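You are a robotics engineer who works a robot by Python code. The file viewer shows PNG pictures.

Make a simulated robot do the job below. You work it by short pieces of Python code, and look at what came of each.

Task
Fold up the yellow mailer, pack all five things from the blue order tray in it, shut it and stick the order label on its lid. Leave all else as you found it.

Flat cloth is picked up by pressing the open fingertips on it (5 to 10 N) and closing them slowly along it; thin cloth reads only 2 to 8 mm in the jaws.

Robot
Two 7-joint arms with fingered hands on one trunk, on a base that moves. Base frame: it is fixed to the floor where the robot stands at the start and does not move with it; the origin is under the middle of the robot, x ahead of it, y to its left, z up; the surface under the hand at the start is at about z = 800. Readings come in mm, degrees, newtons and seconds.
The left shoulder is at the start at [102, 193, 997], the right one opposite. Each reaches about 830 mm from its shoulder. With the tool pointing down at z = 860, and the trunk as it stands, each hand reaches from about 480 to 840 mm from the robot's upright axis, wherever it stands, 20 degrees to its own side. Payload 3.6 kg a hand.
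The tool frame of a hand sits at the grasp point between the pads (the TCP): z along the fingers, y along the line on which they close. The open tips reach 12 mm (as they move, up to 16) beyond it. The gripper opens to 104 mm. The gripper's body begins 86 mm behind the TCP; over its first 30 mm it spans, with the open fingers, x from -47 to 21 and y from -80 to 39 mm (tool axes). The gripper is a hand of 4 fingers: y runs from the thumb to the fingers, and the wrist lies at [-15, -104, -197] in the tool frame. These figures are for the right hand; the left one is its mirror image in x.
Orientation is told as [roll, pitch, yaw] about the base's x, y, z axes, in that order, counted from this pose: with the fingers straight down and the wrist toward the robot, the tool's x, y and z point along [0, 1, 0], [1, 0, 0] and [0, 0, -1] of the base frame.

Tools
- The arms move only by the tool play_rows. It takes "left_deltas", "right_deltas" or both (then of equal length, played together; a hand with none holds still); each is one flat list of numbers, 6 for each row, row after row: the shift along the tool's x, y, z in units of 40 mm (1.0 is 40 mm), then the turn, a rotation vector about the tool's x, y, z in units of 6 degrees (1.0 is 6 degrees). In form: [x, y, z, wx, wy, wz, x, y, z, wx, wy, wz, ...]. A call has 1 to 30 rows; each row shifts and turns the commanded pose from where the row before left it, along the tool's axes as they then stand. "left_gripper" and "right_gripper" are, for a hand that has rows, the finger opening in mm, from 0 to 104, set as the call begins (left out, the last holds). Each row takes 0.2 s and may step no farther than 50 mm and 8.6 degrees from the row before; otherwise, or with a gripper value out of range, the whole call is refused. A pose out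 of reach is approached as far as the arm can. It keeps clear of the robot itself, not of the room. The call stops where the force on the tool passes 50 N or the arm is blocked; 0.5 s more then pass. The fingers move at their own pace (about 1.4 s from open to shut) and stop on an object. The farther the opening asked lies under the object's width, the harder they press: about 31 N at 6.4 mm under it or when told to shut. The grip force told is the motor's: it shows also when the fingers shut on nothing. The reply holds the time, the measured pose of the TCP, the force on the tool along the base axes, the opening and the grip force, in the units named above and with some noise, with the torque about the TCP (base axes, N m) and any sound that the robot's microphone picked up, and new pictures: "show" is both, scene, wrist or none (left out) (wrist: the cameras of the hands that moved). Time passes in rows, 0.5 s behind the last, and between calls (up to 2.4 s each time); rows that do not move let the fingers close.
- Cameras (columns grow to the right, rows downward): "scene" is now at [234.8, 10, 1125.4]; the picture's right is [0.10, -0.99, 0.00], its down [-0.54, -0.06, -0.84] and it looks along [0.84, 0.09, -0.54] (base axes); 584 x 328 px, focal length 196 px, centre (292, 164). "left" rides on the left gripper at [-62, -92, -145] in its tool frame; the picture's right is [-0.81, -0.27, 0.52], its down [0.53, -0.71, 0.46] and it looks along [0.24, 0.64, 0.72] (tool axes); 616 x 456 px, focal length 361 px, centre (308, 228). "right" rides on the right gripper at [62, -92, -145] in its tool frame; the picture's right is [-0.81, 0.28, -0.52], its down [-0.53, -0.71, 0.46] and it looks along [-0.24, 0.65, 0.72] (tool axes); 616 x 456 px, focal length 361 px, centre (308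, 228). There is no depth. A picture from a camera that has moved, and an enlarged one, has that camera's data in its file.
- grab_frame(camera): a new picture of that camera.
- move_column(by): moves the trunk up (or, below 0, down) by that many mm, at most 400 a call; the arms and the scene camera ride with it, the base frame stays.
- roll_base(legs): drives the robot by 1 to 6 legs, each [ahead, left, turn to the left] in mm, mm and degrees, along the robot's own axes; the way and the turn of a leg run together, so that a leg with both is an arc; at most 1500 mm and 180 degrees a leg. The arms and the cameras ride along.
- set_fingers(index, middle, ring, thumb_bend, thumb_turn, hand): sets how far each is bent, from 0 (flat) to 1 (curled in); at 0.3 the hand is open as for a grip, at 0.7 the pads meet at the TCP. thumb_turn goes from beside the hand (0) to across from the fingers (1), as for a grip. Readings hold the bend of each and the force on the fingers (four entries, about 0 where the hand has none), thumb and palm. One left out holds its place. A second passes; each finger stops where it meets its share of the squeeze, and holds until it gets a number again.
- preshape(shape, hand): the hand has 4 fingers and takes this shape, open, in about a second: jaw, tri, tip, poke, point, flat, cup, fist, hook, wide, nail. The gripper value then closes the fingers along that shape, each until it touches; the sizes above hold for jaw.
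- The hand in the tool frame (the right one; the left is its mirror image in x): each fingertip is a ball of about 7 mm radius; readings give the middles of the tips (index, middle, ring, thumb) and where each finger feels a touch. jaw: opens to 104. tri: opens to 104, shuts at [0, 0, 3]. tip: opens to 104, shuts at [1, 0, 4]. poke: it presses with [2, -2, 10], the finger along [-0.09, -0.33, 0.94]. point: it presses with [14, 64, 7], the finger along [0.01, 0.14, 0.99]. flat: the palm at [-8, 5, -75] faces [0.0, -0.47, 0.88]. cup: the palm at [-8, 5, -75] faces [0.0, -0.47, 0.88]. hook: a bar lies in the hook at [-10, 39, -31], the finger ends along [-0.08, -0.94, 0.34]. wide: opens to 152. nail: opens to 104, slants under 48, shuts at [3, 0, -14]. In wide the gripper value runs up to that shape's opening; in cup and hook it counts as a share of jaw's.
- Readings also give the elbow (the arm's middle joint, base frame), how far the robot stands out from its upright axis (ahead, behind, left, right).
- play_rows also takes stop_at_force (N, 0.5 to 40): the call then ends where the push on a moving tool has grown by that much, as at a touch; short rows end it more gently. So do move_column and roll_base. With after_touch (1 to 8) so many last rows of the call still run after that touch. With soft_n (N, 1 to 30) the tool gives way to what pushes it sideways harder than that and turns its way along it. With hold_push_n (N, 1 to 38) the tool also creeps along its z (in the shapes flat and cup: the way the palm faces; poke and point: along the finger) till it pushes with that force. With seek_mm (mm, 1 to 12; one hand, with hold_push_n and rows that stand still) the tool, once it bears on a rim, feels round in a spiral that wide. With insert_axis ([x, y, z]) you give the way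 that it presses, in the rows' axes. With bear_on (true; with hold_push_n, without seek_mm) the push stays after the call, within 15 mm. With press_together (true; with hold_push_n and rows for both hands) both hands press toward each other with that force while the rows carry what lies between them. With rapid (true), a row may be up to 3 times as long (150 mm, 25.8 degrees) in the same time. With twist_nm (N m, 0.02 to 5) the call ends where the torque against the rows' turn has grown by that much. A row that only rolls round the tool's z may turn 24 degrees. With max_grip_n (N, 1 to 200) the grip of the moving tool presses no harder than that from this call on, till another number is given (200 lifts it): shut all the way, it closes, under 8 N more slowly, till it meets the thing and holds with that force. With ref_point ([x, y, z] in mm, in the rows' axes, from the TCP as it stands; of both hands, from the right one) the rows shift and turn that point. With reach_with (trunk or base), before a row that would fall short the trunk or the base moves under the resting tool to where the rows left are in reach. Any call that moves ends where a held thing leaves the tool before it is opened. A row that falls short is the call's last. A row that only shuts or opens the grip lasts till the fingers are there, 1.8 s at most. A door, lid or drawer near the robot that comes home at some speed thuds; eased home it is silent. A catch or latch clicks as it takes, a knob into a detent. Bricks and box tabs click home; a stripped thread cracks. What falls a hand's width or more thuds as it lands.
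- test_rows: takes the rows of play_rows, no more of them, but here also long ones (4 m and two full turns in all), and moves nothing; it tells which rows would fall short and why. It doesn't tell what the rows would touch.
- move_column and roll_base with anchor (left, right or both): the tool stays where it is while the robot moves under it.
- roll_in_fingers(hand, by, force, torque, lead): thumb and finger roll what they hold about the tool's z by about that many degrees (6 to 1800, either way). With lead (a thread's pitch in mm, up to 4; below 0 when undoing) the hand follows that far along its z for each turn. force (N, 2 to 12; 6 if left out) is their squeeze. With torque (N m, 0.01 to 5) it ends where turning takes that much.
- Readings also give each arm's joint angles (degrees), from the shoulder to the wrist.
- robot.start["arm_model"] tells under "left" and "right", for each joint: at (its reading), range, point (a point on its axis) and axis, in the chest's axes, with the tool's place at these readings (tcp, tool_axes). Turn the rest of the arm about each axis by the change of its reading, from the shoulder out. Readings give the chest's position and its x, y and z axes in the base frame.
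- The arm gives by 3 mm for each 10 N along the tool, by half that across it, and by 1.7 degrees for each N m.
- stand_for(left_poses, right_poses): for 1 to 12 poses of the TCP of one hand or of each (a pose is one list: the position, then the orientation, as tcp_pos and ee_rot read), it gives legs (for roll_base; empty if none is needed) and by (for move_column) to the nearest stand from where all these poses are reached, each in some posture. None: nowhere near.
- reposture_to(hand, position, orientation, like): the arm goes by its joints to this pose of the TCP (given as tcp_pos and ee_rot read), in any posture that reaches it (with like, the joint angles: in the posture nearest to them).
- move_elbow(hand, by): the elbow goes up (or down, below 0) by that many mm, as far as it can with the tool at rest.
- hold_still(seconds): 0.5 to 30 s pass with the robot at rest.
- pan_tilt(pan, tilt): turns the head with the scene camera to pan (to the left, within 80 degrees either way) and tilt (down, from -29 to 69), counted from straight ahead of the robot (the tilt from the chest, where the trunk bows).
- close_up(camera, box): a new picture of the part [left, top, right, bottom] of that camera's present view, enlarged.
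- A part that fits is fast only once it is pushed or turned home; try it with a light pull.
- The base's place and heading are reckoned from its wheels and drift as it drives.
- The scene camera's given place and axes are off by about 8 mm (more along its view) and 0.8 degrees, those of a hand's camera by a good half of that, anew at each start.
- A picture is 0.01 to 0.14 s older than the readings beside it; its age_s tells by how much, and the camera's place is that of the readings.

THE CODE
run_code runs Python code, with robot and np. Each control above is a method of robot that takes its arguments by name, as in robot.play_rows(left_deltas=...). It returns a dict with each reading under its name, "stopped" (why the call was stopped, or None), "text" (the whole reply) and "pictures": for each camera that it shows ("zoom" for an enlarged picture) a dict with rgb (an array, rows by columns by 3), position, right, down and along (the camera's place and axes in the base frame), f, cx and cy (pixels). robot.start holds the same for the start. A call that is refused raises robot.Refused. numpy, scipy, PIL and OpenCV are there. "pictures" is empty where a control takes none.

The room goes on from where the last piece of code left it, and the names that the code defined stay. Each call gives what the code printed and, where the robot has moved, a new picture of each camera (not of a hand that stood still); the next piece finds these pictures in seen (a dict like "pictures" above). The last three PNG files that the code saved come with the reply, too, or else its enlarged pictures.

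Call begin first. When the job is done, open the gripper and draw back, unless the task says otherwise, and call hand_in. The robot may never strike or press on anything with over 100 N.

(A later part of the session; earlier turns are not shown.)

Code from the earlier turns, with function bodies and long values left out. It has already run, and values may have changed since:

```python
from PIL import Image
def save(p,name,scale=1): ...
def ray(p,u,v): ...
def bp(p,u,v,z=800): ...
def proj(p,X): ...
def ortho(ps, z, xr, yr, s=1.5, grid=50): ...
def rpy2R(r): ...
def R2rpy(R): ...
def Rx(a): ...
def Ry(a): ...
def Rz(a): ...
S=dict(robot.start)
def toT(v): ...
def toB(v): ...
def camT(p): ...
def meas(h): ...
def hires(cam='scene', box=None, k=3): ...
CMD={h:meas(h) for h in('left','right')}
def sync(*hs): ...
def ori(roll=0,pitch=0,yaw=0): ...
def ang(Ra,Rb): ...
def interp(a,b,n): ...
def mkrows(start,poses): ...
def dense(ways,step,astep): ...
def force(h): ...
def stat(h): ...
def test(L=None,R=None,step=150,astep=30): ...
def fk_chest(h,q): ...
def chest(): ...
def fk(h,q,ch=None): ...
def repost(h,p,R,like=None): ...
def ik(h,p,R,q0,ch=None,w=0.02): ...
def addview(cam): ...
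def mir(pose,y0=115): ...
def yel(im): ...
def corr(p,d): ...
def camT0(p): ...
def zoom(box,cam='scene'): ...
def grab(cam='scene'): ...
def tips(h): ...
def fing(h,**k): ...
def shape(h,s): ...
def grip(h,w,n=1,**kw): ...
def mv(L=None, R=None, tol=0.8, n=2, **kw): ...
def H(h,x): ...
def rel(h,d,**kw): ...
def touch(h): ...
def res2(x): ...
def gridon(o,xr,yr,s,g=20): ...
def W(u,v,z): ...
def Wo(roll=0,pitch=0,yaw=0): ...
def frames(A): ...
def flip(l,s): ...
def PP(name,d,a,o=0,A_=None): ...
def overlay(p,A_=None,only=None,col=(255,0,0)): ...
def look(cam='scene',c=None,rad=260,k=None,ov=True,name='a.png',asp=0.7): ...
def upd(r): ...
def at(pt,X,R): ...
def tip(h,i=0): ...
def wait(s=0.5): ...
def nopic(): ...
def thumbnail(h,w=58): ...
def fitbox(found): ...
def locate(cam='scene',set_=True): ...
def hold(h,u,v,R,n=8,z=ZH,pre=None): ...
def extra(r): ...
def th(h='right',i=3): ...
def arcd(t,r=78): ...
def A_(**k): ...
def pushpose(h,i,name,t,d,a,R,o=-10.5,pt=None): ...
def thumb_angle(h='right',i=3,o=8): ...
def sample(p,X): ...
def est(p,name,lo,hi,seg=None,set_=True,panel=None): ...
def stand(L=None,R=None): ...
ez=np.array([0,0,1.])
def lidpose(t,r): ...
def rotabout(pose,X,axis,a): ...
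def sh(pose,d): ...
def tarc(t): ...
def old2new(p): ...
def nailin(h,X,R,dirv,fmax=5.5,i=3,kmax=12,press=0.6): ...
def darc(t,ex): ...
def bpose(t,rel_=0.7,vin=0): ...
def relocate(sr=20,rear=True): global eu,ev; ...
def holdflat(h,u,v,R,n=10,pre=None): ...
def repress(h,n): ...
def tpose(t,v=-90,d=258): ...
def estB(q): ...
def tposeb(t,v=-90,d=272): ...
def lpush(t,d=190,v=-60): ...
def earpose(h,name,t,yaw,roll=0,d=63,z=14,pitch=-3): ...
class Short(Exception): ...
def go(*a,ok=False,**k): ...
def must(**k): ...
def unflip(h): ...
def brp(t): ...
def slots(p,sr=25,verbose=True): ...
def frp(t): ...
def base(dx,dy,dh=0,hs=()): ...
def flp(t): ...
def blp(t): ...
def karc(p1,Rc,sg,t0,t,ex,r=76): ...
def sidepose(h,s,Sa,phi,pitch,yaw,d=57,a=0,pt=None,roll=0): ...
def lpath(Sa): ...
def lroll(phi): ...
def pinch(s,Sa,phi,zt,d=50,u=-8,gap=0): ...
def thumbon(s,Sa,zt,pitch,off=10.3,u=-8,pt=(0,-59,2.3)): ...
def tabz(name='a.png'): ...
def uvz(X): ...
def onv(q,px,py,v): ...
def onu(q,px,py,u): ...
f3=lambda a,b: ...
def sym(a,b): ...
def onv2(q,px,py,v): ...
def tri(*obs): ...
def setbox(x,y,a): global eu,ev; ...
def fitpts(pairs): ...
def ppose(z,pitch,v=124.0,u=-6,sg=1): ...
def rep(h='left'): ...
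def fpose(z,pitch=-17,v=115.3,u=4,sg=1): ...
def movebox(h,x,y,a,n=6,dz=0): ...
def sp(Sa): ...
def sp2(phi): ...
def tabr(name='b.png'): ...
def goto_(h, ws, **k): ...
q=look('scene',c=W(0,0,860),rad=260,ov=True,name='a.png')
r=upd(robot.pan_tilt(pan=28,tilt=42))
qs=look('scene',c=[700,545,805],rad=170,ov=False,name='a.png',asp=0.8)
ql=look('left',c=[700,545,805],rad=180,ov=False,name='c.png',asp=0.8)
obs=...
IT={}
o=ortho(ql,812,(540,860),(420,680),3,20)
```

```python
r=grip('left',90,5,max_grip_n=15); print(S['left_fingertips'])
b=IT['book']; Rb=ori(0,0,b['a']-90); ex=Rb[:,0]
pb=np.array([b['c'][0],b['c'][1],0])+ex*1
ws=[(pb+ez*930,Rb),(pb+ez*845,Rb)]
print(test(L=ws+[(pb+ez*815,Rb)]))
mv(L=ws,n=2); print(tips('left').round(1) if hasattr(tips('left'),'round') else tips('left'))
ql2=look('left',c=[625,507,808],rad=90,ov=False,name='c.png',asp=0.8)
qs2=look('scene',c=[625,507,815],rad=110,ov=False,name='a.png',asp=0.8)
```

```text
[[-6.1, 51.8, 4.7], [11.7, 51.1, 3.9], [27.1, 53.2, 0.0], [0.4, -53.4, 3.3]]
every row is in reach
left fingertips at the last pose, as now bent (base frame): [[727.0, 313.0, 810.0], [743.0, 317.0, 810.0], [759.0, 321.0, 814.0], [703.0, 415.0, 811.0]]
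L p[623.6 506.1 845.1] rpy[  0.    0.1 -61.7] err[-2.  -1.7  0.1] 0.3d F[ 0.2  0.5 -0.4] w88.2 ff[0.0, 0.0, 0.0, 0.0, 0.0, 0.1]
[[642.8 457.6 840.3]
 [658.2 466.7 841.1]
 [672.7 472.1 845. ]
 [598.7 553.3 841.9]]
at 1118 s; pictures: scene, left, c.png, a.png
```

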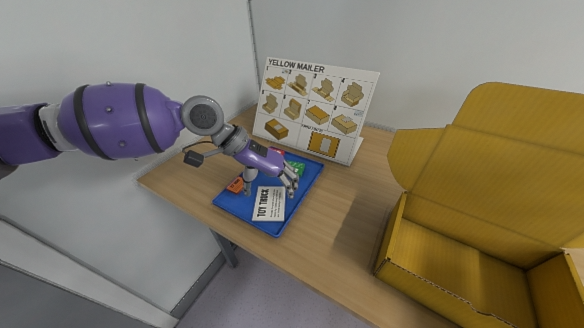

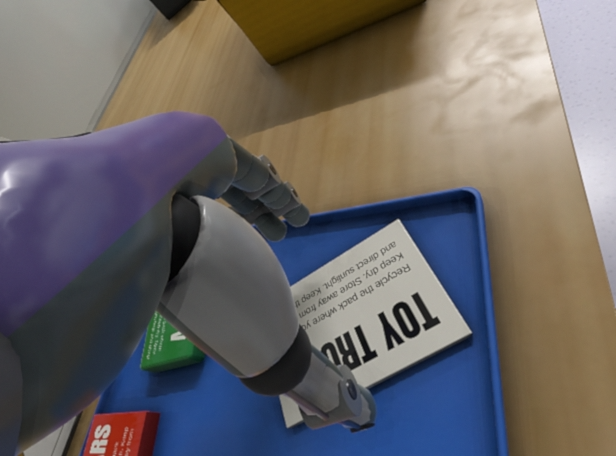

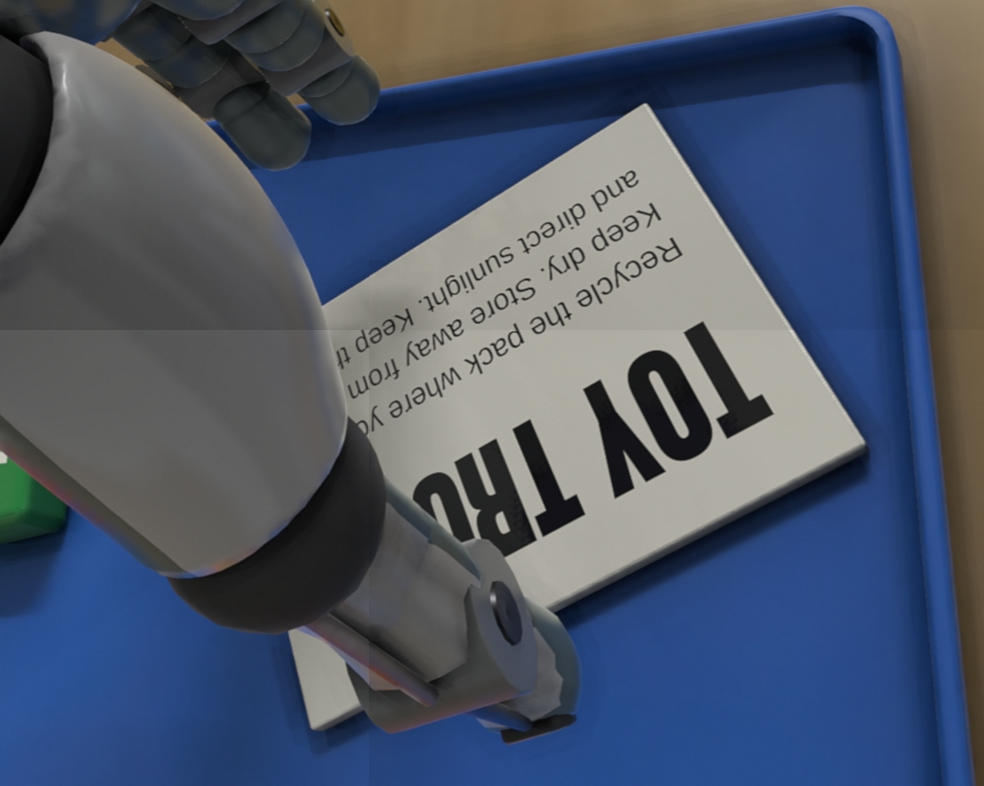

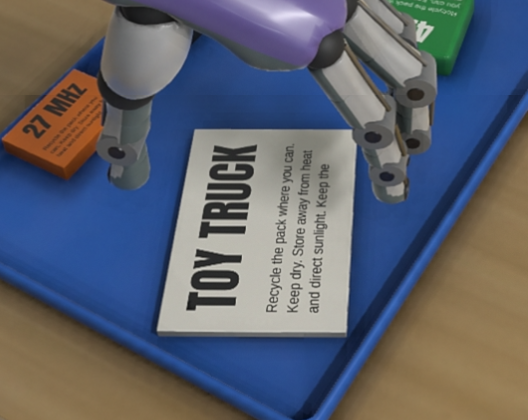

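```python
cs=[bp(ql2,*x,808) for x in ((645,103),(865,444),(311,728))]; print(np.round(cs,1), b['X'][[2,3,0]].round(1))
print('rim',bp(ql2,450,88,811).round(1),bp(ql2,450,135,803).round(1))
cb=(cs[0]+cs[2])/2; print(cb)
r=grip('left',85,3); print(S['left_fingertips'])
pb=np.array([cb[0],cb[1],0])+ex*2-Rb[:,1]*1.0
mv(L=(pb+ez*824,Rb),n=2,step=8,stop_at_force=4); print(tips('left').round(1))
rel('left',[0,0,-14],step=1,stop_at_force=2.5); print(tips('left').round(1),S.get('left_touch'),S['left_finger forces'])
ql3=look('left',c=[625,507,808],rad=90,ov=False,name='c.png',asp=0.8)
qs2=look('scene',c=[625,507,815],rad=110,ov=False,name='a.png',asp=0.8)
```

```text
[[597.8 450.4 808. ]
 [562.5 514.9 808. ]
 [654.3 564.9 808. ]] [[596.3 450.1 807.4]
 [561.3 514.8 807.7]
 [652.9 564.6 808.9]]
rim [640.1 441.3 811. ] [643.4 448.2 803. ]
[626.1 507.6 808. ]
[[-6.8, 50.4, 4.0], [11.1, 50.4, 3.6], [27.6, 49.9, -0.1], [0.2, -50.1, 3.8]]
L p[627.5 510.4 823.7] rpy[  0.   -0.5 -61.1] err[ 0.1  1.  -0.3] 0.6d F[-0.1 -0.1  0.8] w86.8 ff[0.0, 0.0, 0.1, 0.1, 0.0, 0.1]
[[645.9 463.  820.1]
 [661.6 471.7 820.5]
 [675.8 480.1 824.2]
 [603.5 554.4 819.5]]
  >> stopped in row 12 (left hand): FORCE
L p[627.2 510.7 815.7] rpy[  0.   -0.5 -61.1] err[-0.3  0.3  6. ] 0.0d F[-0.4  0.4  1.1] w86.6 ff[0.1, 1.0, 0.0, 0.1, 0.0, 0.0]
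[[645.7 463.2 812.1]
 [661.3 471.9 812.5]
 [675.5 480.3 816.2]
 [603.2 554.6 811.5]] [None, [8.9, 50.8, 11.6], None, None] [0.1, 1.0, 0.0, 0.1, 0.0, 0.0]
at 1127 s; pictures: scene, left, c.png, a.png
```

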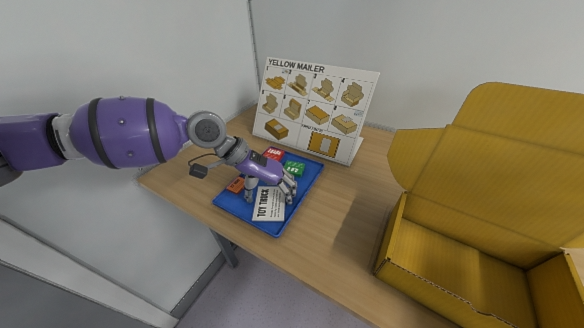

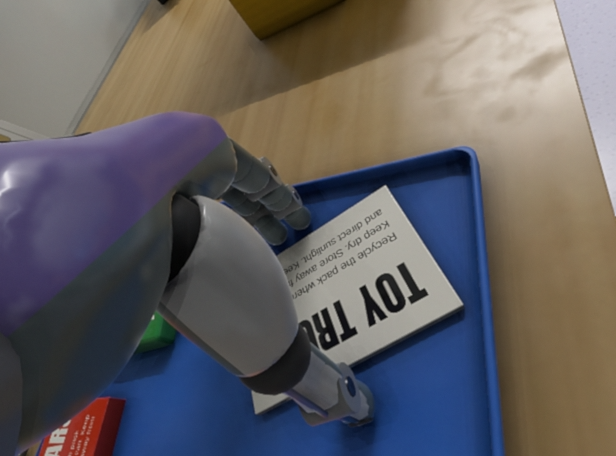

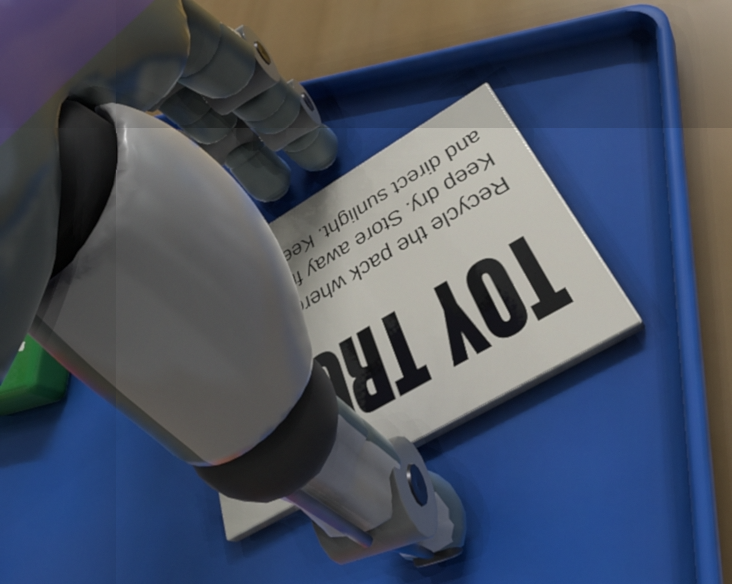

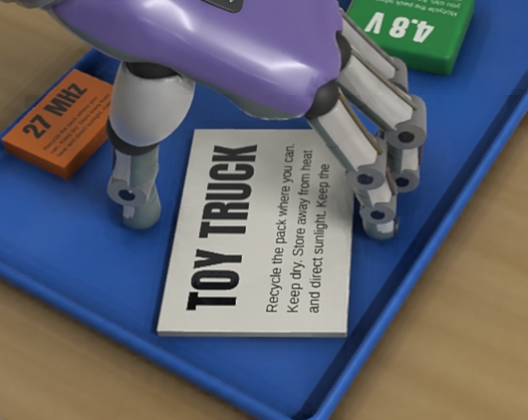

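```python
sync('left'); p,R_=CMD['left']
go(L=(p-ez*1.2,R_),keep=True,quiet=True); print(S['left_finger forces'],force('left'))
r=grip('left',58,6,max_grip_n=12); print(stat('left'),tips('left').round(1),S.get('left_touch'))
p,R_=CMD['left']
r=go(L=(p+ez*18,R_),keep=True,step=3,ok=True); print(S.get('left_touch'))
qs2=look('scene',c=[625,507,815],rad=110,ov=False,name='a.png',asp=0.8)
```

```text
[0.0, 2.1, 0.0, 0.1, 0.1, 0.0] [0.1 0.4 1.7]
L p[627.2 510.4 816.1] rpy[  0.   -0.4 -61.1] err[-0.  -0.3  1.6] 0.1d F[ 0.3 -0.1  4. ] w65.1 ff[1.6, 1.9, 0.5, 0.0, 4.3, 0.1] [[641.5 472.5 812.4]
 [655.9 481.5 812.3]
 [668.3 492.6 816.7]
 [606.9 546.3 813.1]] [[-6.0, 36.1, 8.4], [11.8, 35.7, 8.3], [31.1, 36.5, 8.2], [0.2, -37.7, 8.4]]
L p[626.4 510.2 832.1] rpy[  0.   -0.4 -61.1] err[-0.8 -0.5 -0.4] 0.1d F[-0.3 -0.2  0. ] w57.1 ff[0.1, 0.9, 0.3, 0.0, 0.7, 0.0]
[None, [14.2, 35.4, 12.1], None, [6.3, -39.7, 10.8]]
at 1132 s; pictures: scene, left, a.png
```

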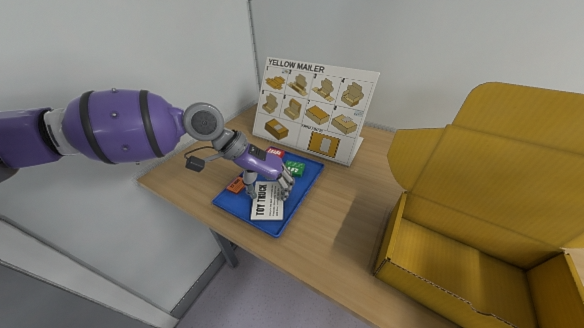

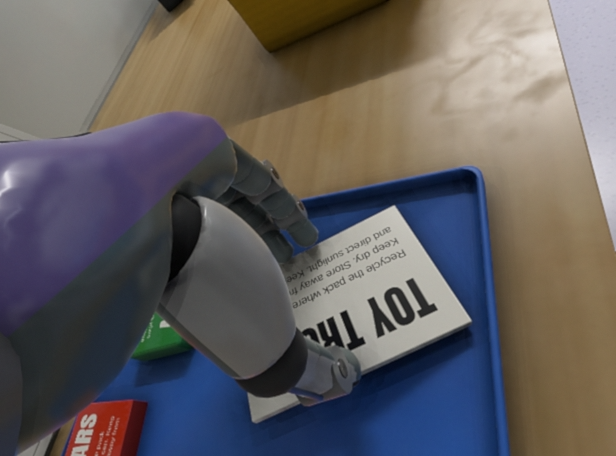

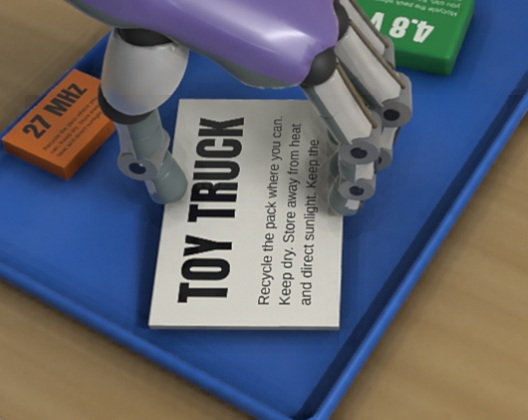

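```python
ql3=look('left',c=tips('left')[3],rad=35,ov=False,name='c.png',asp=0.8)
ql4=look('left',c=tips('left')[0],rad=35,ov=False,name='b.png',asp=0.8)
qs2=look('scene',c=[625,507,820],rad=75,ov=False,name='a.png',asp=0.8)
print(stat('left'),S['left_fingertips'])
```

```text
L p[626.4 510.2 832.1] rpy[  0.   -0.4 -61.1] err[-0.8 -0.5 -0.4] 0.1d F[-0.3 -0.2  0. ] w57.1 ff[0.1, 0.9, 0.3, 0.0, 0.7, 0.0] [[-5.9, 36.5, 3.4], [11.7, 35.6, 4.6], [26.5, 33.5, -0.4], [0.0, -37.1, 3.5]]
at 1136 s; pictures: c.png, b.png, a.png
```

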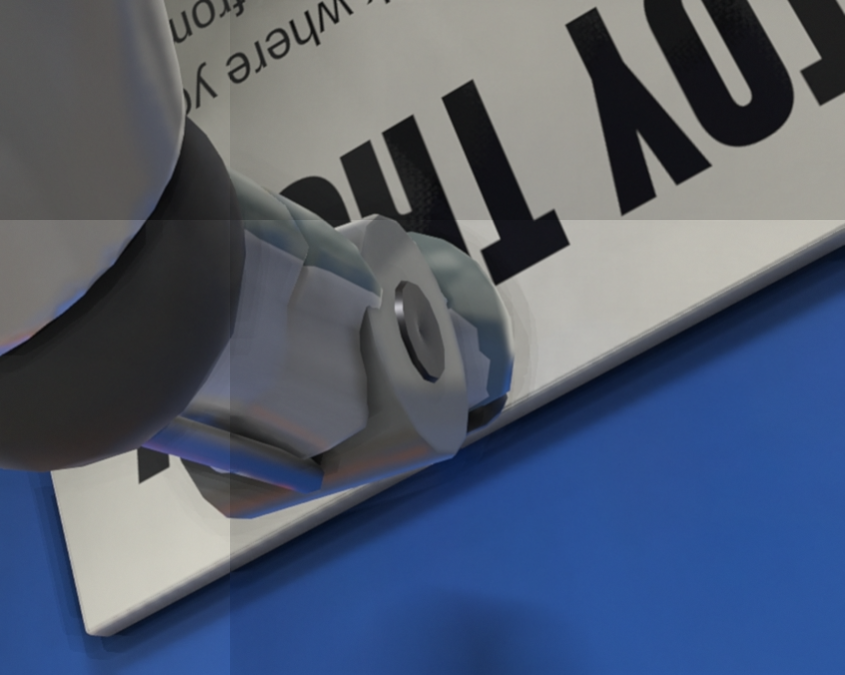

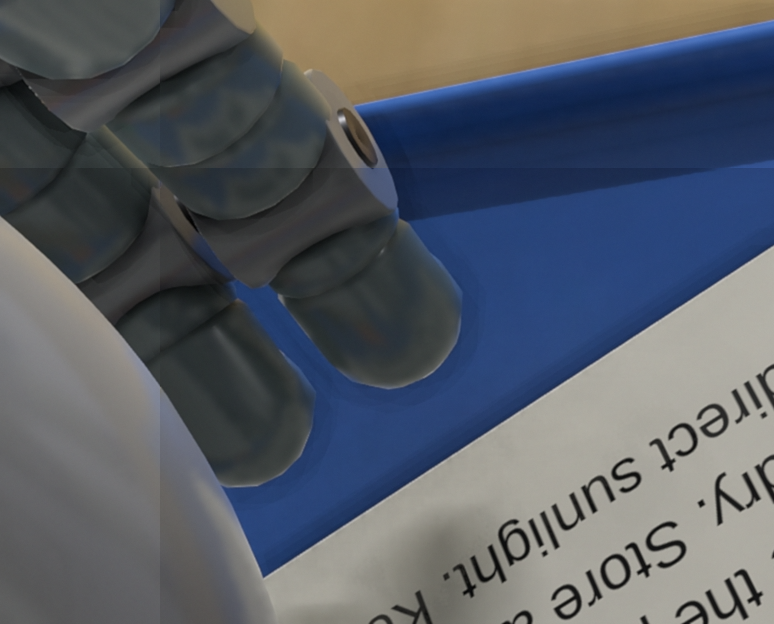

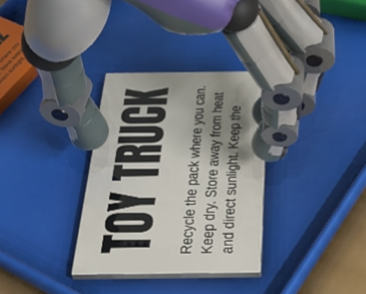

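```python
r=grip('left',86,4)
ql2=look('left',c=[625,507,808],rad=90,ov=False,name='c.png',asp=0.8)
print(stat('left'))
```

```text
L p[626.5 510.1 832.1] rpy[  0.   -0.5 -61.1] err[-0.8 -0.6 -0.4] 0.0d F[ 0.3  0.1 -0.7] w85.9 ff[0.0, 0.1, 0.0, 0.0, 0.0, 0.2]
at 1140 s; pictures: scene, left, c.png
```

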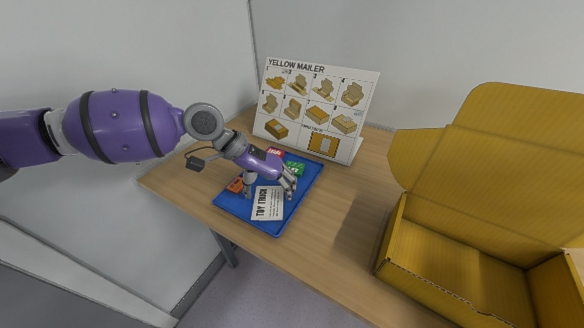

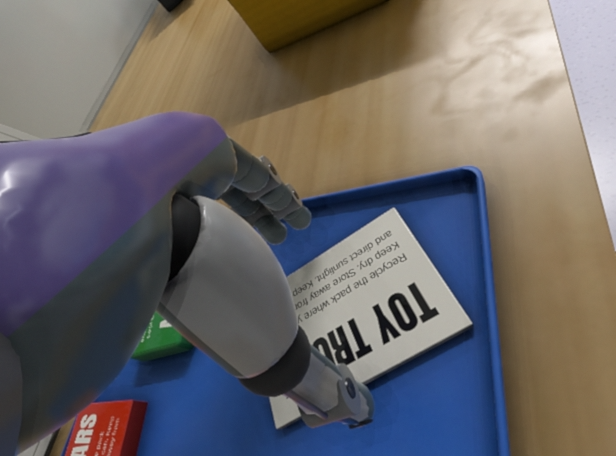

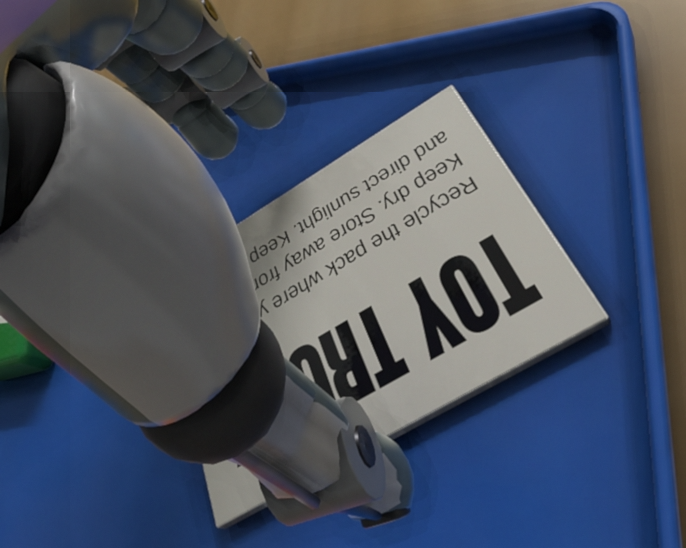

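```python
cs=[bp(ql2,*x,808) for x in ((452,85),(608,317),(218,527))]
cb=(cs[0]+cs[2])/2; e=cs[2]-cs[1]; ab=np.degrees(np.arctan2(e[1],e[0])); print(cb,ab)
rel('left',[0,0,25],quiet=True)
shape('left','tri'); r=grip('left',86,5,max_grip_n=8); print(S['left_fingertips'],S['left_bend'])
Rb=ori(0,0,ab-90); ex=Rb[:,0]
ft=np.array(S['left_fingertips']); xm=((ft[0,0]+ft[1,0])/2+ft[3,0])/2; print(xm)
pb=np.array([cb[0],cb[1],0])-ex*xm
mv(L=(pb+ez*824,Rb),n=2,step=8,stop_at_force=4); print(tips('left').round(1))
rel('left',[0,0,-14],step=1,stop_at_force=2.5); print(tips('left').round(1),S.get('left_touch'),S['left_finger forces'])
qs2=look('scene',c=[625,507,815],rad=90,ov=False,name='a.png',asp=0.8)
```

```text
[624.8 511.4 808. ] 29.87897584958278
[[-8.8, 49.9, 4.0], [8.7, 49.9, 3.7], [24.5, -7.1, -54.5], [-0.2, -50.7, 2.4]] [0.37, 0.37, 0.95, 0.38, 0.98]
-0.12500000000000036
L p[623.9 510.5 824.5] rpy[  0.    0.1 -60.1] err[-1.  -1.   0.5] 0.1d F[-0.5 -0.5  0.6] w84.9 ff[0.1, 0.1, 0.0, 0.1, 0.0, 0.1]
[[641.2 462.8 820.4]
 [656.3 471.6 820.7]
 [641.7 528.8 879. ]
 [598.5 554.3 822.2]]
  >> stopped in row 14 (left hand): FORCE
L p[625.5 509.6 815.7] rpy[  0.    0.1 -60.1] err[ 1.6 -0.9  5.2] 0.0d F[0.1 0.2 0.6] w84.7 ff[0.1, 0.8, 0.0, 0.0, 0.0, 0.1]
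[[642.8 462.  811.6]
 [657.9 470.7 811.9]
 [643.3 527.9 870.2]
 [600.1 553.5 813.4]] [None, [12.8, 52.4, 12.5], None, None] [0.1, 0.8, 0.0, 0.0, 0.0, 0.1]
at 1151 s; pictures: scene, left, a.png
```

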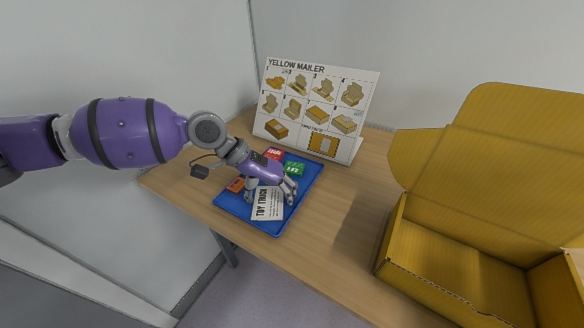

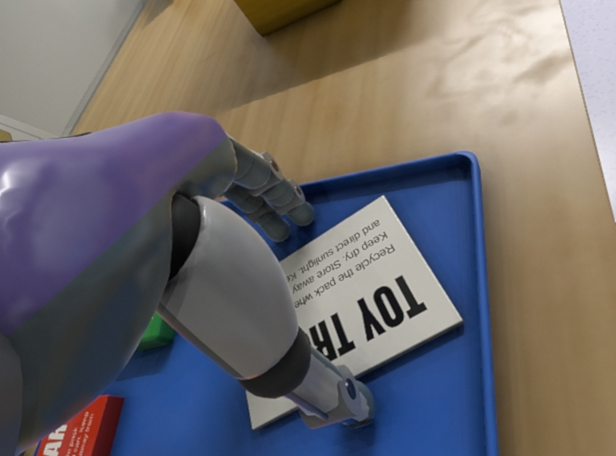

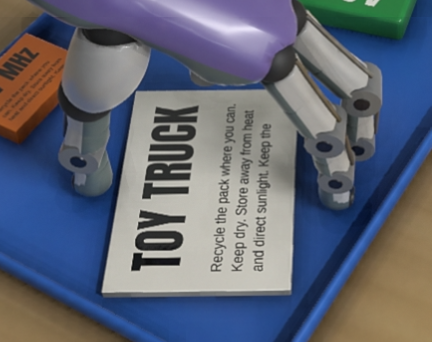

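```python
sync('left'); p,R_=CMD['left']
Rb2=ori(0,-0.9,ab-90)
go(L=(p-ez*3.0,Rb2),keep=True,quiet=True); print(S['left_finger forces'],force('left'),tips('left')[:,2].round(1))
r=grip('left',56,6,max_grip_n=8); print(stat('left'),tips('left').round(1),S.get('left_touch'))
p,R_=CMD['left']; pm=meas('left')[0]
g=IT['green']; Rg=ori(0,-0.9,g['a']+4-90)
tgt=np.array([g['c'][0],g['c'][1],pm[2]+17.5])
if S['left_grip_width']>62:
    r=go(L=[(p+ez*12,R_),(p+ez*25,R_),(tgt+ez*5,Rg),(tgt,Rg)],keep=True,step=36,ok=True); print(S.get('left_touch'))
qs2=look('scene',c=[720,507,815],rad=110,ov=False,name='a.png',asp=0.8)
```

```text
[0.0, 3.7, 0.1, 0.0, 1.5, 0.0] [-0.5  1.1  5.5] [811.1 811.7 868.3 810.8]
L p[626.7 509.9 815.3] rpy[  0.   -0.8 -60.1] err[1.2 0.3 2.6] 0.1d F[-1.7  1.3  6.8] w64.9 ff[2.3, 1.7, 0.2, 0.0, 7.0, 0.0] [[639.1 472.1 811.8]
 [654.4 480.5 812.7]
 [644.4 528.6 876.1]
 [605.7 545.7 811.5]] [[-8.2, 35.0, 8.1], [8.5, 35.7, 9.4], None, [-0.8, -42.4, 8.7]]
  >> stopped in row 3 (left hand): the held thing left the tool; the commanded pose is now the measured one
L p[626.1 509.5 833. ] rpy[  0.   -0.9 -60.1] err[-132.3   -2.6    0.2] 11.5d F[-0.3  0.  -0.5] w54.3 ff[0.0, 0.1, 0.0, 0.0, 0.1, 0.0]
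None
at 1157 s; pictures: scene, left, a.png
```

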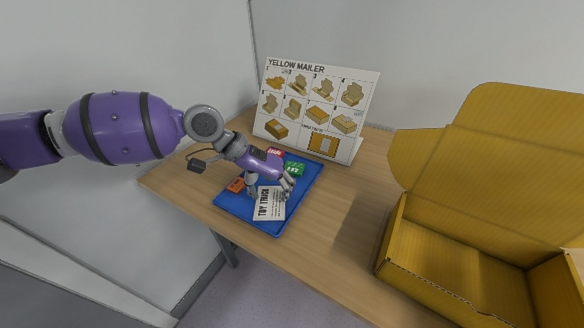

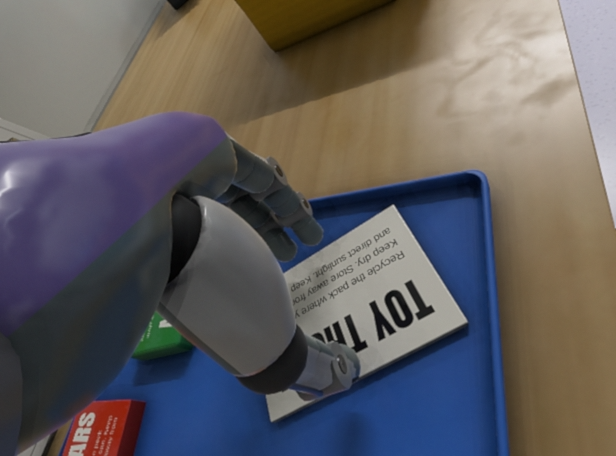

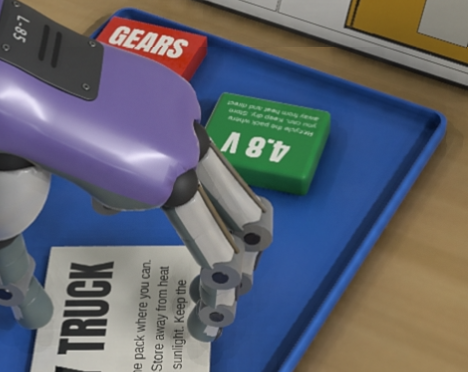

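```python
r=grip('left',36,4,max_grip_n=15); print(S['left_fingertips'])
sync('left'); p,R_=CMD['left']
rel('left',[0,0,-16],step=1.2,stop_at_force=2.5); print(tips('left').round(1),S['left_finger forces'])
sync('left'); p,R_=CMD['left']
p=p-ez*1.5
go(L=(p,R_),keep=True,quiet=True); print(S['left_finger forces'])
ws=[(p+t*np.array([15,11,0]),Rz(-20*t)@R_) for t in (0.25,0.5,0.75,1)]
go(L=ws,keep=True,step=3,astep=2.5,ok=True); print(S['left_finger forces'])
sync('left'); p,R_=CMD['left']
goto_('left',[(p+ez*60,R_)],step=12)
qs2=look('scene',c=[660,520,808],rad=130,ov=False,name='a.png',asp=0.8)
ql2=look('left',c=[640,520,808],rad=100,ov=False,name='c.png',asp=0.8)
```

```text
[[-7.7, 25.4, 3.9], [8.7, 24.1, 4.4], [25.2, -7.6, -54.7], [-0.1, -25.8, 2.3]]
  >> stopped in row 12 (left hand): FORCE
L p[626.7 508.7 819.4] rpy[ -0.1  -0.8 -60.1] err[-0.1 -0.5  5. ] 0.1d F[ 0.3 -0.3  0.1] w35.4 ff[0.1, 0.0, 0.0, 0.0, 0.6, 0.0]
[[630.7 482.7 815.6]
 [646.3 492.1 815.3]
 [644.5 528.6 873.9]
 [613.8 531.  816.7]] [0.1, 0.0, 0.0, 0.0, 0.6, 0.0]
[0.1, 0.0, 0.1, 0.1, 4.4, 0.0]
L p[642.8 519.5 819.4] rpy[  0.3  -0.9 -80.2] err[ 1.1 -0.3  1.5] 0.4d F[-0.4 -0.1  2.2] w36.8 ff[0.0, 0.1, 0.0, 0.0, 2.6, 0.0]
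[0.0, 0.1, 0.0, 0.0, 2.6, 0.0]
at 1168 s; pictures: scene, left, a.png, c.png
```

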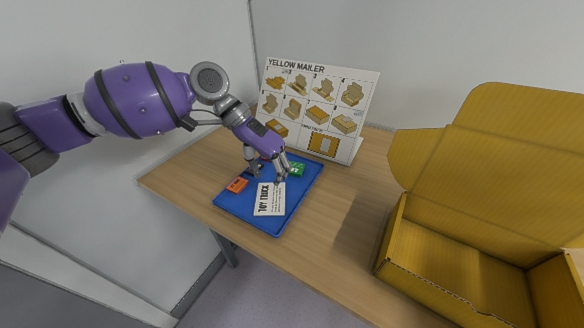

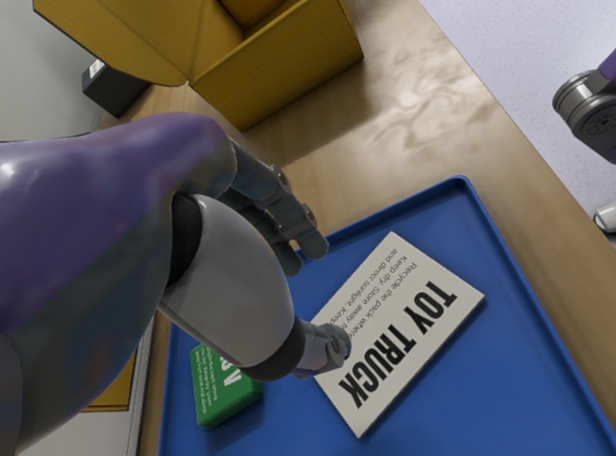

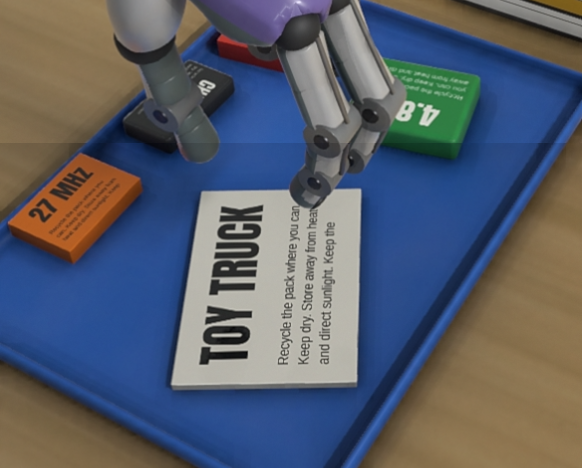

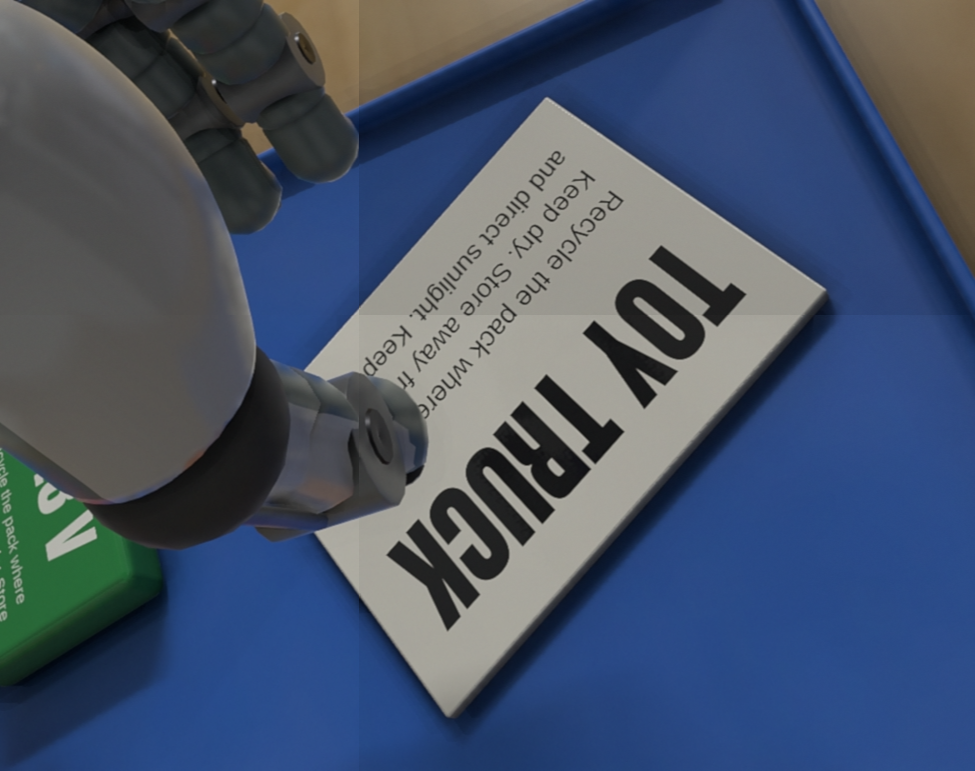

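```python
cs=[bp(ql2,*x,807.6) for x in ((547,97),(826,290),(449,715))]
cb=(cs[0]+cs[2])/2; e=cs[2]-cs[1]; ab=np.degrees(np.arctan2(e[1],e[0])); print(cb,ab,np.linalg.norm(e))
r=grip('left',104,5,max_grip_n=12); print(S['left_fingertips'],S['left_bend'])
fing('left',index=0.25,middle=0.25,thumb_bend=0.25); wait(0.5); print(S['left_fingertips'],S['left_bend'])
Rb=ori(0,0,ab)
ws=[(np.array([cb[0],cb[1],885]),ori(0,0,-30)),(np.array([cb[0],cb[1],870]),Rb)]
print(test(L=ws+[(np.array([cb[0],cb[1],810]),Rb)]))
```

```text
[636.1 516.5 807.6] 29.985725844920424 103.62999889638894
[[-7.9, 54.6, 3.7], [9.0, 58.2, 4.2], [25.2, -7.6, -54.7], [0.8, -59.7, 1.6]] [0.32, 0.3, 0.95, 0.34, 0.97]
[[-7.4, 65.3, 0.4], [11.2, 67.7, 2.6], [25.2, -7.6, -54.7], [0.5, -62.5, 0.0]] [0.25, 0.25, 0.95, 0.24, 0.97]
every row is in reach
left fingertips at the last pose, as now bent (base frame): [[795.0, 384.0, 809.0], [792.0, 402.0, 806.0], [717.0, 392.0, 864.0], [671.0, 351.0, 809.0]]
at 1177 s; pictures: scene, left
```

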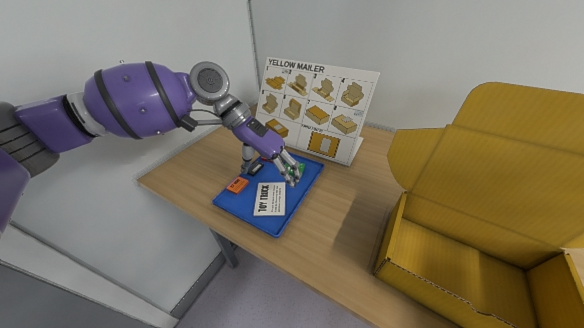

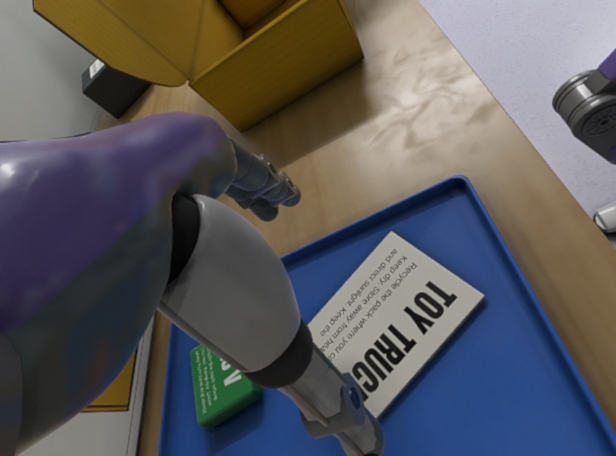

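```python
fing('left',thumb_bend=0.21); wait(0.5); ft=np.array(S['left_fingertips']); print(ft,S['left_bend'])
mv(L=ws,n=0); ft=np.array(S['left_fingertips']); print(ft)
mid=((ft[0]+ft[1])/2+ft[3])/2; dv=(ft[0]+ft[1])/2-ft[3]
pit=-np.degrees(np.arctan2(dv[2],dv[1])); print(mid,pit)
Rb=ori(0,pit,ab)
mv(L=at(mid,np.array([cb[0],cb[1],820]),Rb),n=2,step=8,stop_at_force=4); print(tips('left').round(1))
ql2=look('left',c=[636,516,808],rad=100,ov=False,name='c.png',asp=0.8)
qs2=look('scene',c=[640,520,808],rad=110,ov=False,name='a.png',asp=0.8)
```

```text
[[ -7.4  65.3   0.4]
 [ 11.2  67.7   2.6]
 [ 25.2  -7.6 -54.7]
 [  0.2 -66.6  -1.5]] [0.25, 0.25, 0.95, 0.12, 0.97]
L p[635.6 515.9 869.6] rpy[-0.2  0.4 30.5] err[-0.4 -0.6 -0.4] 0.7d F[0.1 0.4 0.3] w116.2 ff[0.1, 0.0, 0.0, 0.0, 0.0, 0.0]
[[ -7.4  65.3   0.4]
 [ 11.2  67.7   2.6]
 [ 25.2  -7.6 -54.7]
 [  0.2 -66.6  -1.5]]
[ 1. -0.  0.] -1.2911963909247846
L p[636.6 515.6 820.2] rpy[-0.  -1.2 29.8] err[ 0.  -0.   0.2] 0.2d F[-0.  -0.8  0.1] w116.2 ff[0.0, 0.0, 0.0, 0.1, 0.0, 0.0]
[[697.  541.6 821.2]
 [689.8 559.  819. ]
 [616.5 533.1 874.7]
 [578.7 482.6 820.3]]
at 1188 s; pictures: scene, left, c.png, a.png
```

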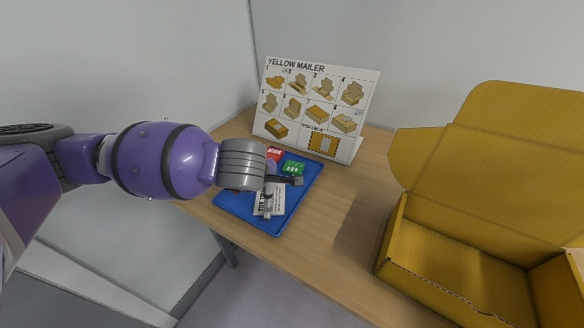

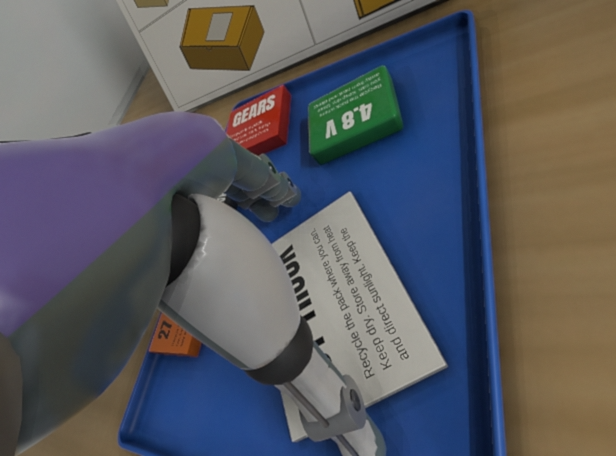

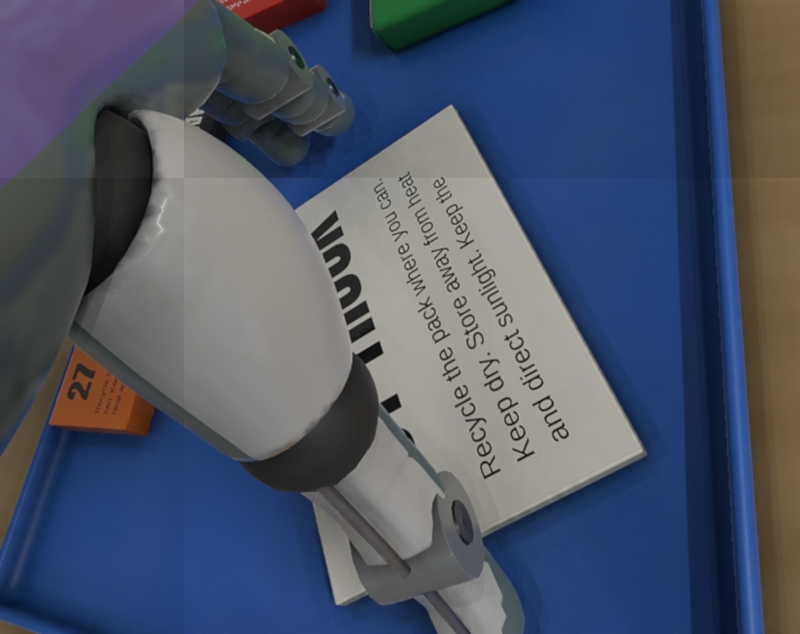

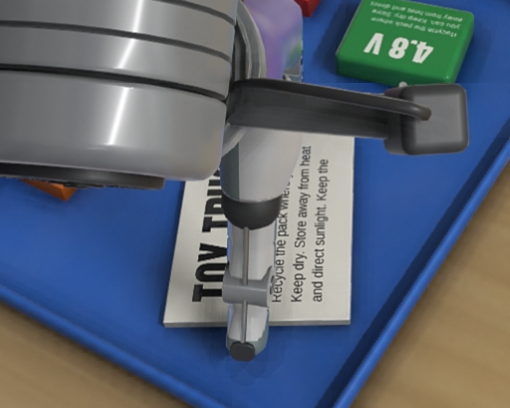

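```python
Rb=ori(4,pit,ab)
mv(L=at(mid,np.array([cb[0],cb[1],816]),Rb),n=1,step=4)
rel('left',[0,0,-10],step=1,stop_at_force=2.5); print(tips('left').round(1),S.get('left_touch'),S['left_finger forces'])
sync('left'); p,R_=CMD['left']
go(L=(p-ez*2.0,R_),keep=True,quiet=True); print(S['left_finger forces'],force('left'),tips('left')[:,2].round(1))
fing('left',index=0.38,middle=0.38,thumb_bend=0.42); wait(1.0)
print(stat('left'),S['left_bend'],S['left_fingertips'],tips('left').round(1),S.get('left_touch'))
ql2=look('left',c=[636,516,808],rad=100,ov=False,name='c.png',asp=0.8)
```

```text
L p[635.9 515.4 814.3] rpy[ 3.9 -1.4 30.4] err[-0.7 -0.2 -1.6] 0.4d F[-0.2  0.1 -0.1] w116.2 ff[0.0, 0.0, 0.0, 0.1, 0.1, 0.1]
  >> stopped in row 6 (left hand): FORCE
L p[636.6 516.6 809.8] rpy[ 3.9 -1.4 30.4] err[0.7 1.2 5.5] 0.0d F[-0.4  0.3  1.8] w117.3 ff[0.0, 1.3, 0.0, 0.0, 0.3, 0.1]
[[696.7 543.3 810.5]
 [689.3 560.7 809.6]
 [618.  530.5 865.9]
 [577.8 482.8 809.7]] [None, [7.1, 71.9, 9.6], None, [1.2, -67.4, 6.4]] [0.0, 1.3, 0.0, 0.0, 0.3, 0.1]
[0.1, 2.7, 0.0, 0.0, 1.3, 0.1] [0.6 0.3 4.2] [811.8 812.  867.  810.6]
L p[636.1 515.1 811.7] rpy[ 3.8 -1.6 30.1] err[-0.5 -1.5  3.9] 0.4d F[-0.4  0.2  5.7] w106.8 ff[0.4, 2.9, 0.0, 0.1, 1.8, 0.0] [0.33, 0.26, 0.95, 0.17, 0.97] [[-6.3, 57.4, 3.4], [11.3, 65.9, 2.7], [25.2, -7.6, -54.7], [1.0, -64.8, -0.8]] [[688.9 538.6 809.5]
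 [687.4 558.  811.6]
 [617.4 529.1 867.7]
 [579.6 483.4 810.8]] [[-7.0, 55.5, 8.7], [6.4, 70.2, 10.3], None, [0.2, -64.7, 6.3]]
at 1196 s; pictures: scene, left, c.png
```

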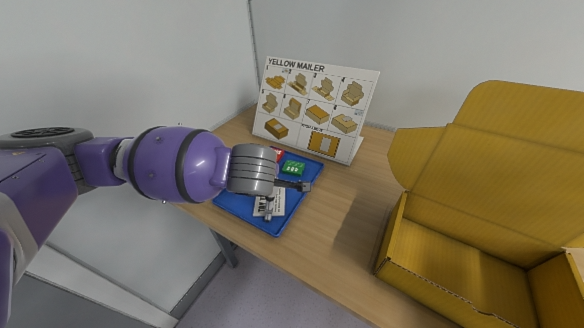

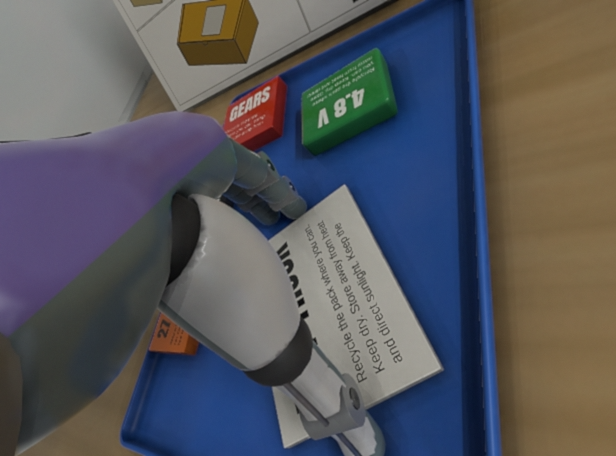

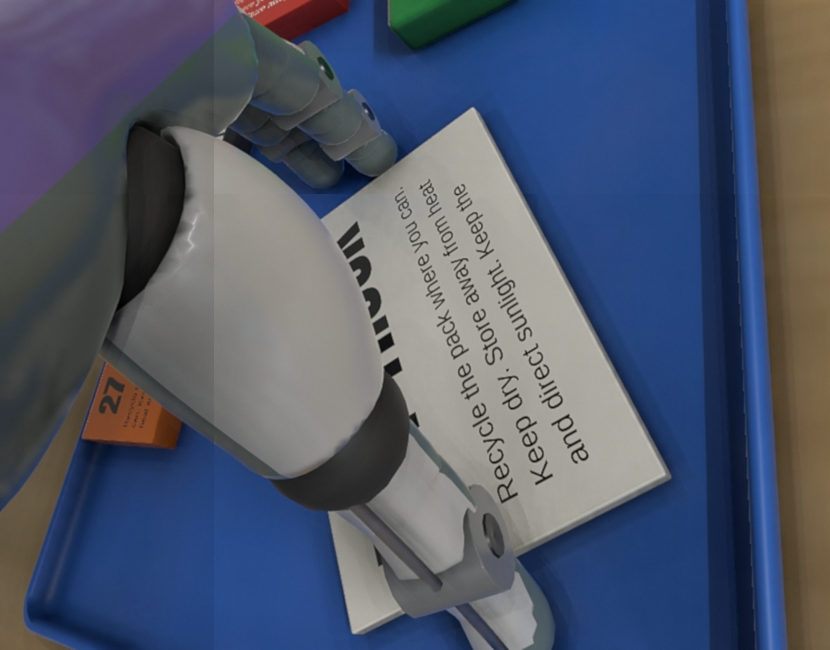

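```python
r=grip('left',90,6,max_grip_n=12)
print(stat('left'),S['left_bend'],S['left_fingertips'],tips('left').round(1),S.get('left_touch'))
ql2=look('left',c=[636,516,808],rad=100,ov=False,name='c.png',asp=0.8)
```

```text
L p[637.5 515.5 812.6] rpy[ 3.7 -1.7 30.3] err[ 0.9 -1.1  4.8] 0.4d F[-0.3 -0.3  7.9] w97.0 ff[4.0, 3.2, 0.0, 0.0, 6.4, 0.0] [0.35, 0.32, 0.98, 0.24, 0.97] [[-9.0, 52.8, 3.8], [9.0, 56.8, 3.0], [24.4, -5.8, -58.8], [0.3, -60.7, 0.4]] [[687.6 534.6 809.8]
 [681.9 552.1 811.9]
 [620.5 529.4 872.7]
 [584.9 485.1 810.4]] [[-8.5, 49.1, 5.1], [5.4, 59.0, 11.5], None, [0.0, -58.2, 4.9]]
at 1200 s; pictures: scene, left, c.png
```

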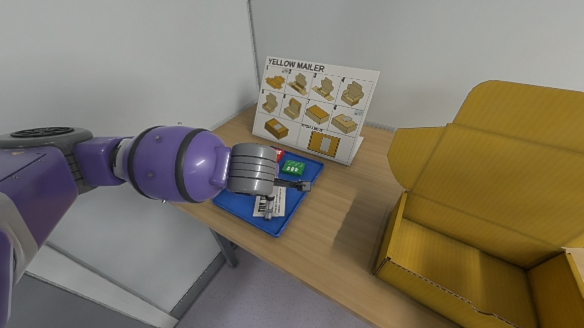

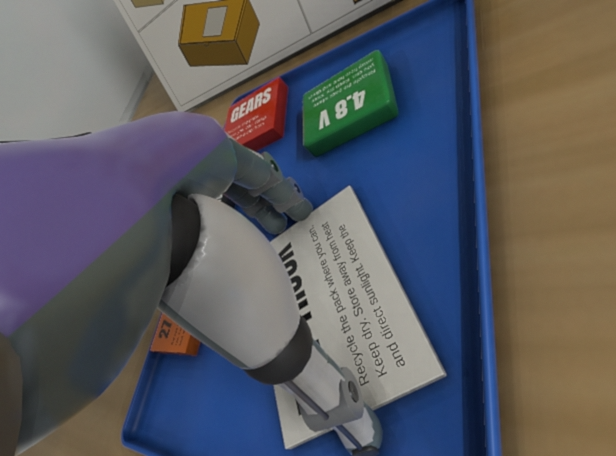

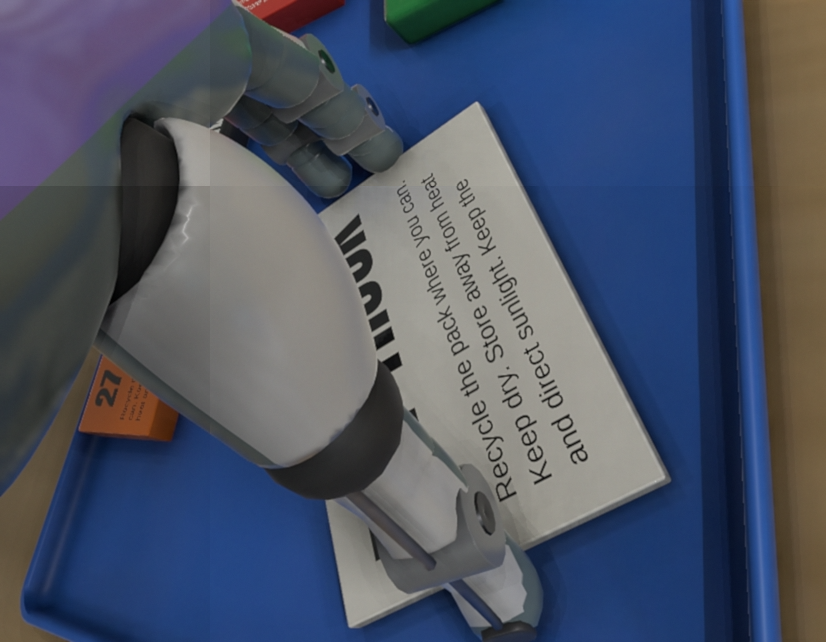

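```python
p,R_=CMD['left']
r=go(L=(p+ez*10,R_),keep=True,step=2.5,ok=True); print(S.get('left_touch'),S['left_fingertips'])
for i in range(3):
    wait(1.0); print(S['left_grip_width'],S['left_finger forces'],S.get('left_touch'))
qs2=look('scene',c=[620,500,808],rad=90,ov=False,name='a.png',asp=0.8)
```

```text
L p[636.8 516.2 819. ] rpy[ 3.8 -1.2 30.3] err[ 0.2 -0.4  1.2] 0.2d F[0.3 0.2 3. ] w88.1 ff[2.2, 0.3, 0.0, 0.0, 2.8, 0.0]
[[-13.5, 51.7, 10.9], None, None, [0.2, -50.0, 9.8]] [[-8.6, 46.6, 4.6], [9.0, 49.6, 4.5], [25.3, -6.5, -61.7], [1.4, -50.7, 3.6]]
89.8 [0.0, 0.1, 0.0, 0.0, 1.3, 0.0] [None, None, None, [-0.1, -52.7, 9.0]]
91.0 [0.1, 0.0, 0.0, 0.0, 1.7, 0.0] [None, None, None, [0.0, -53.9, 10.1]]
90.1 [0.1, 0.1, 0.1, 0.0, 1.5, 0.0] [None, None, None, [-0.2, -53.0, 9.0]]
at 1206 s; pictures: scene, left, a.png
```

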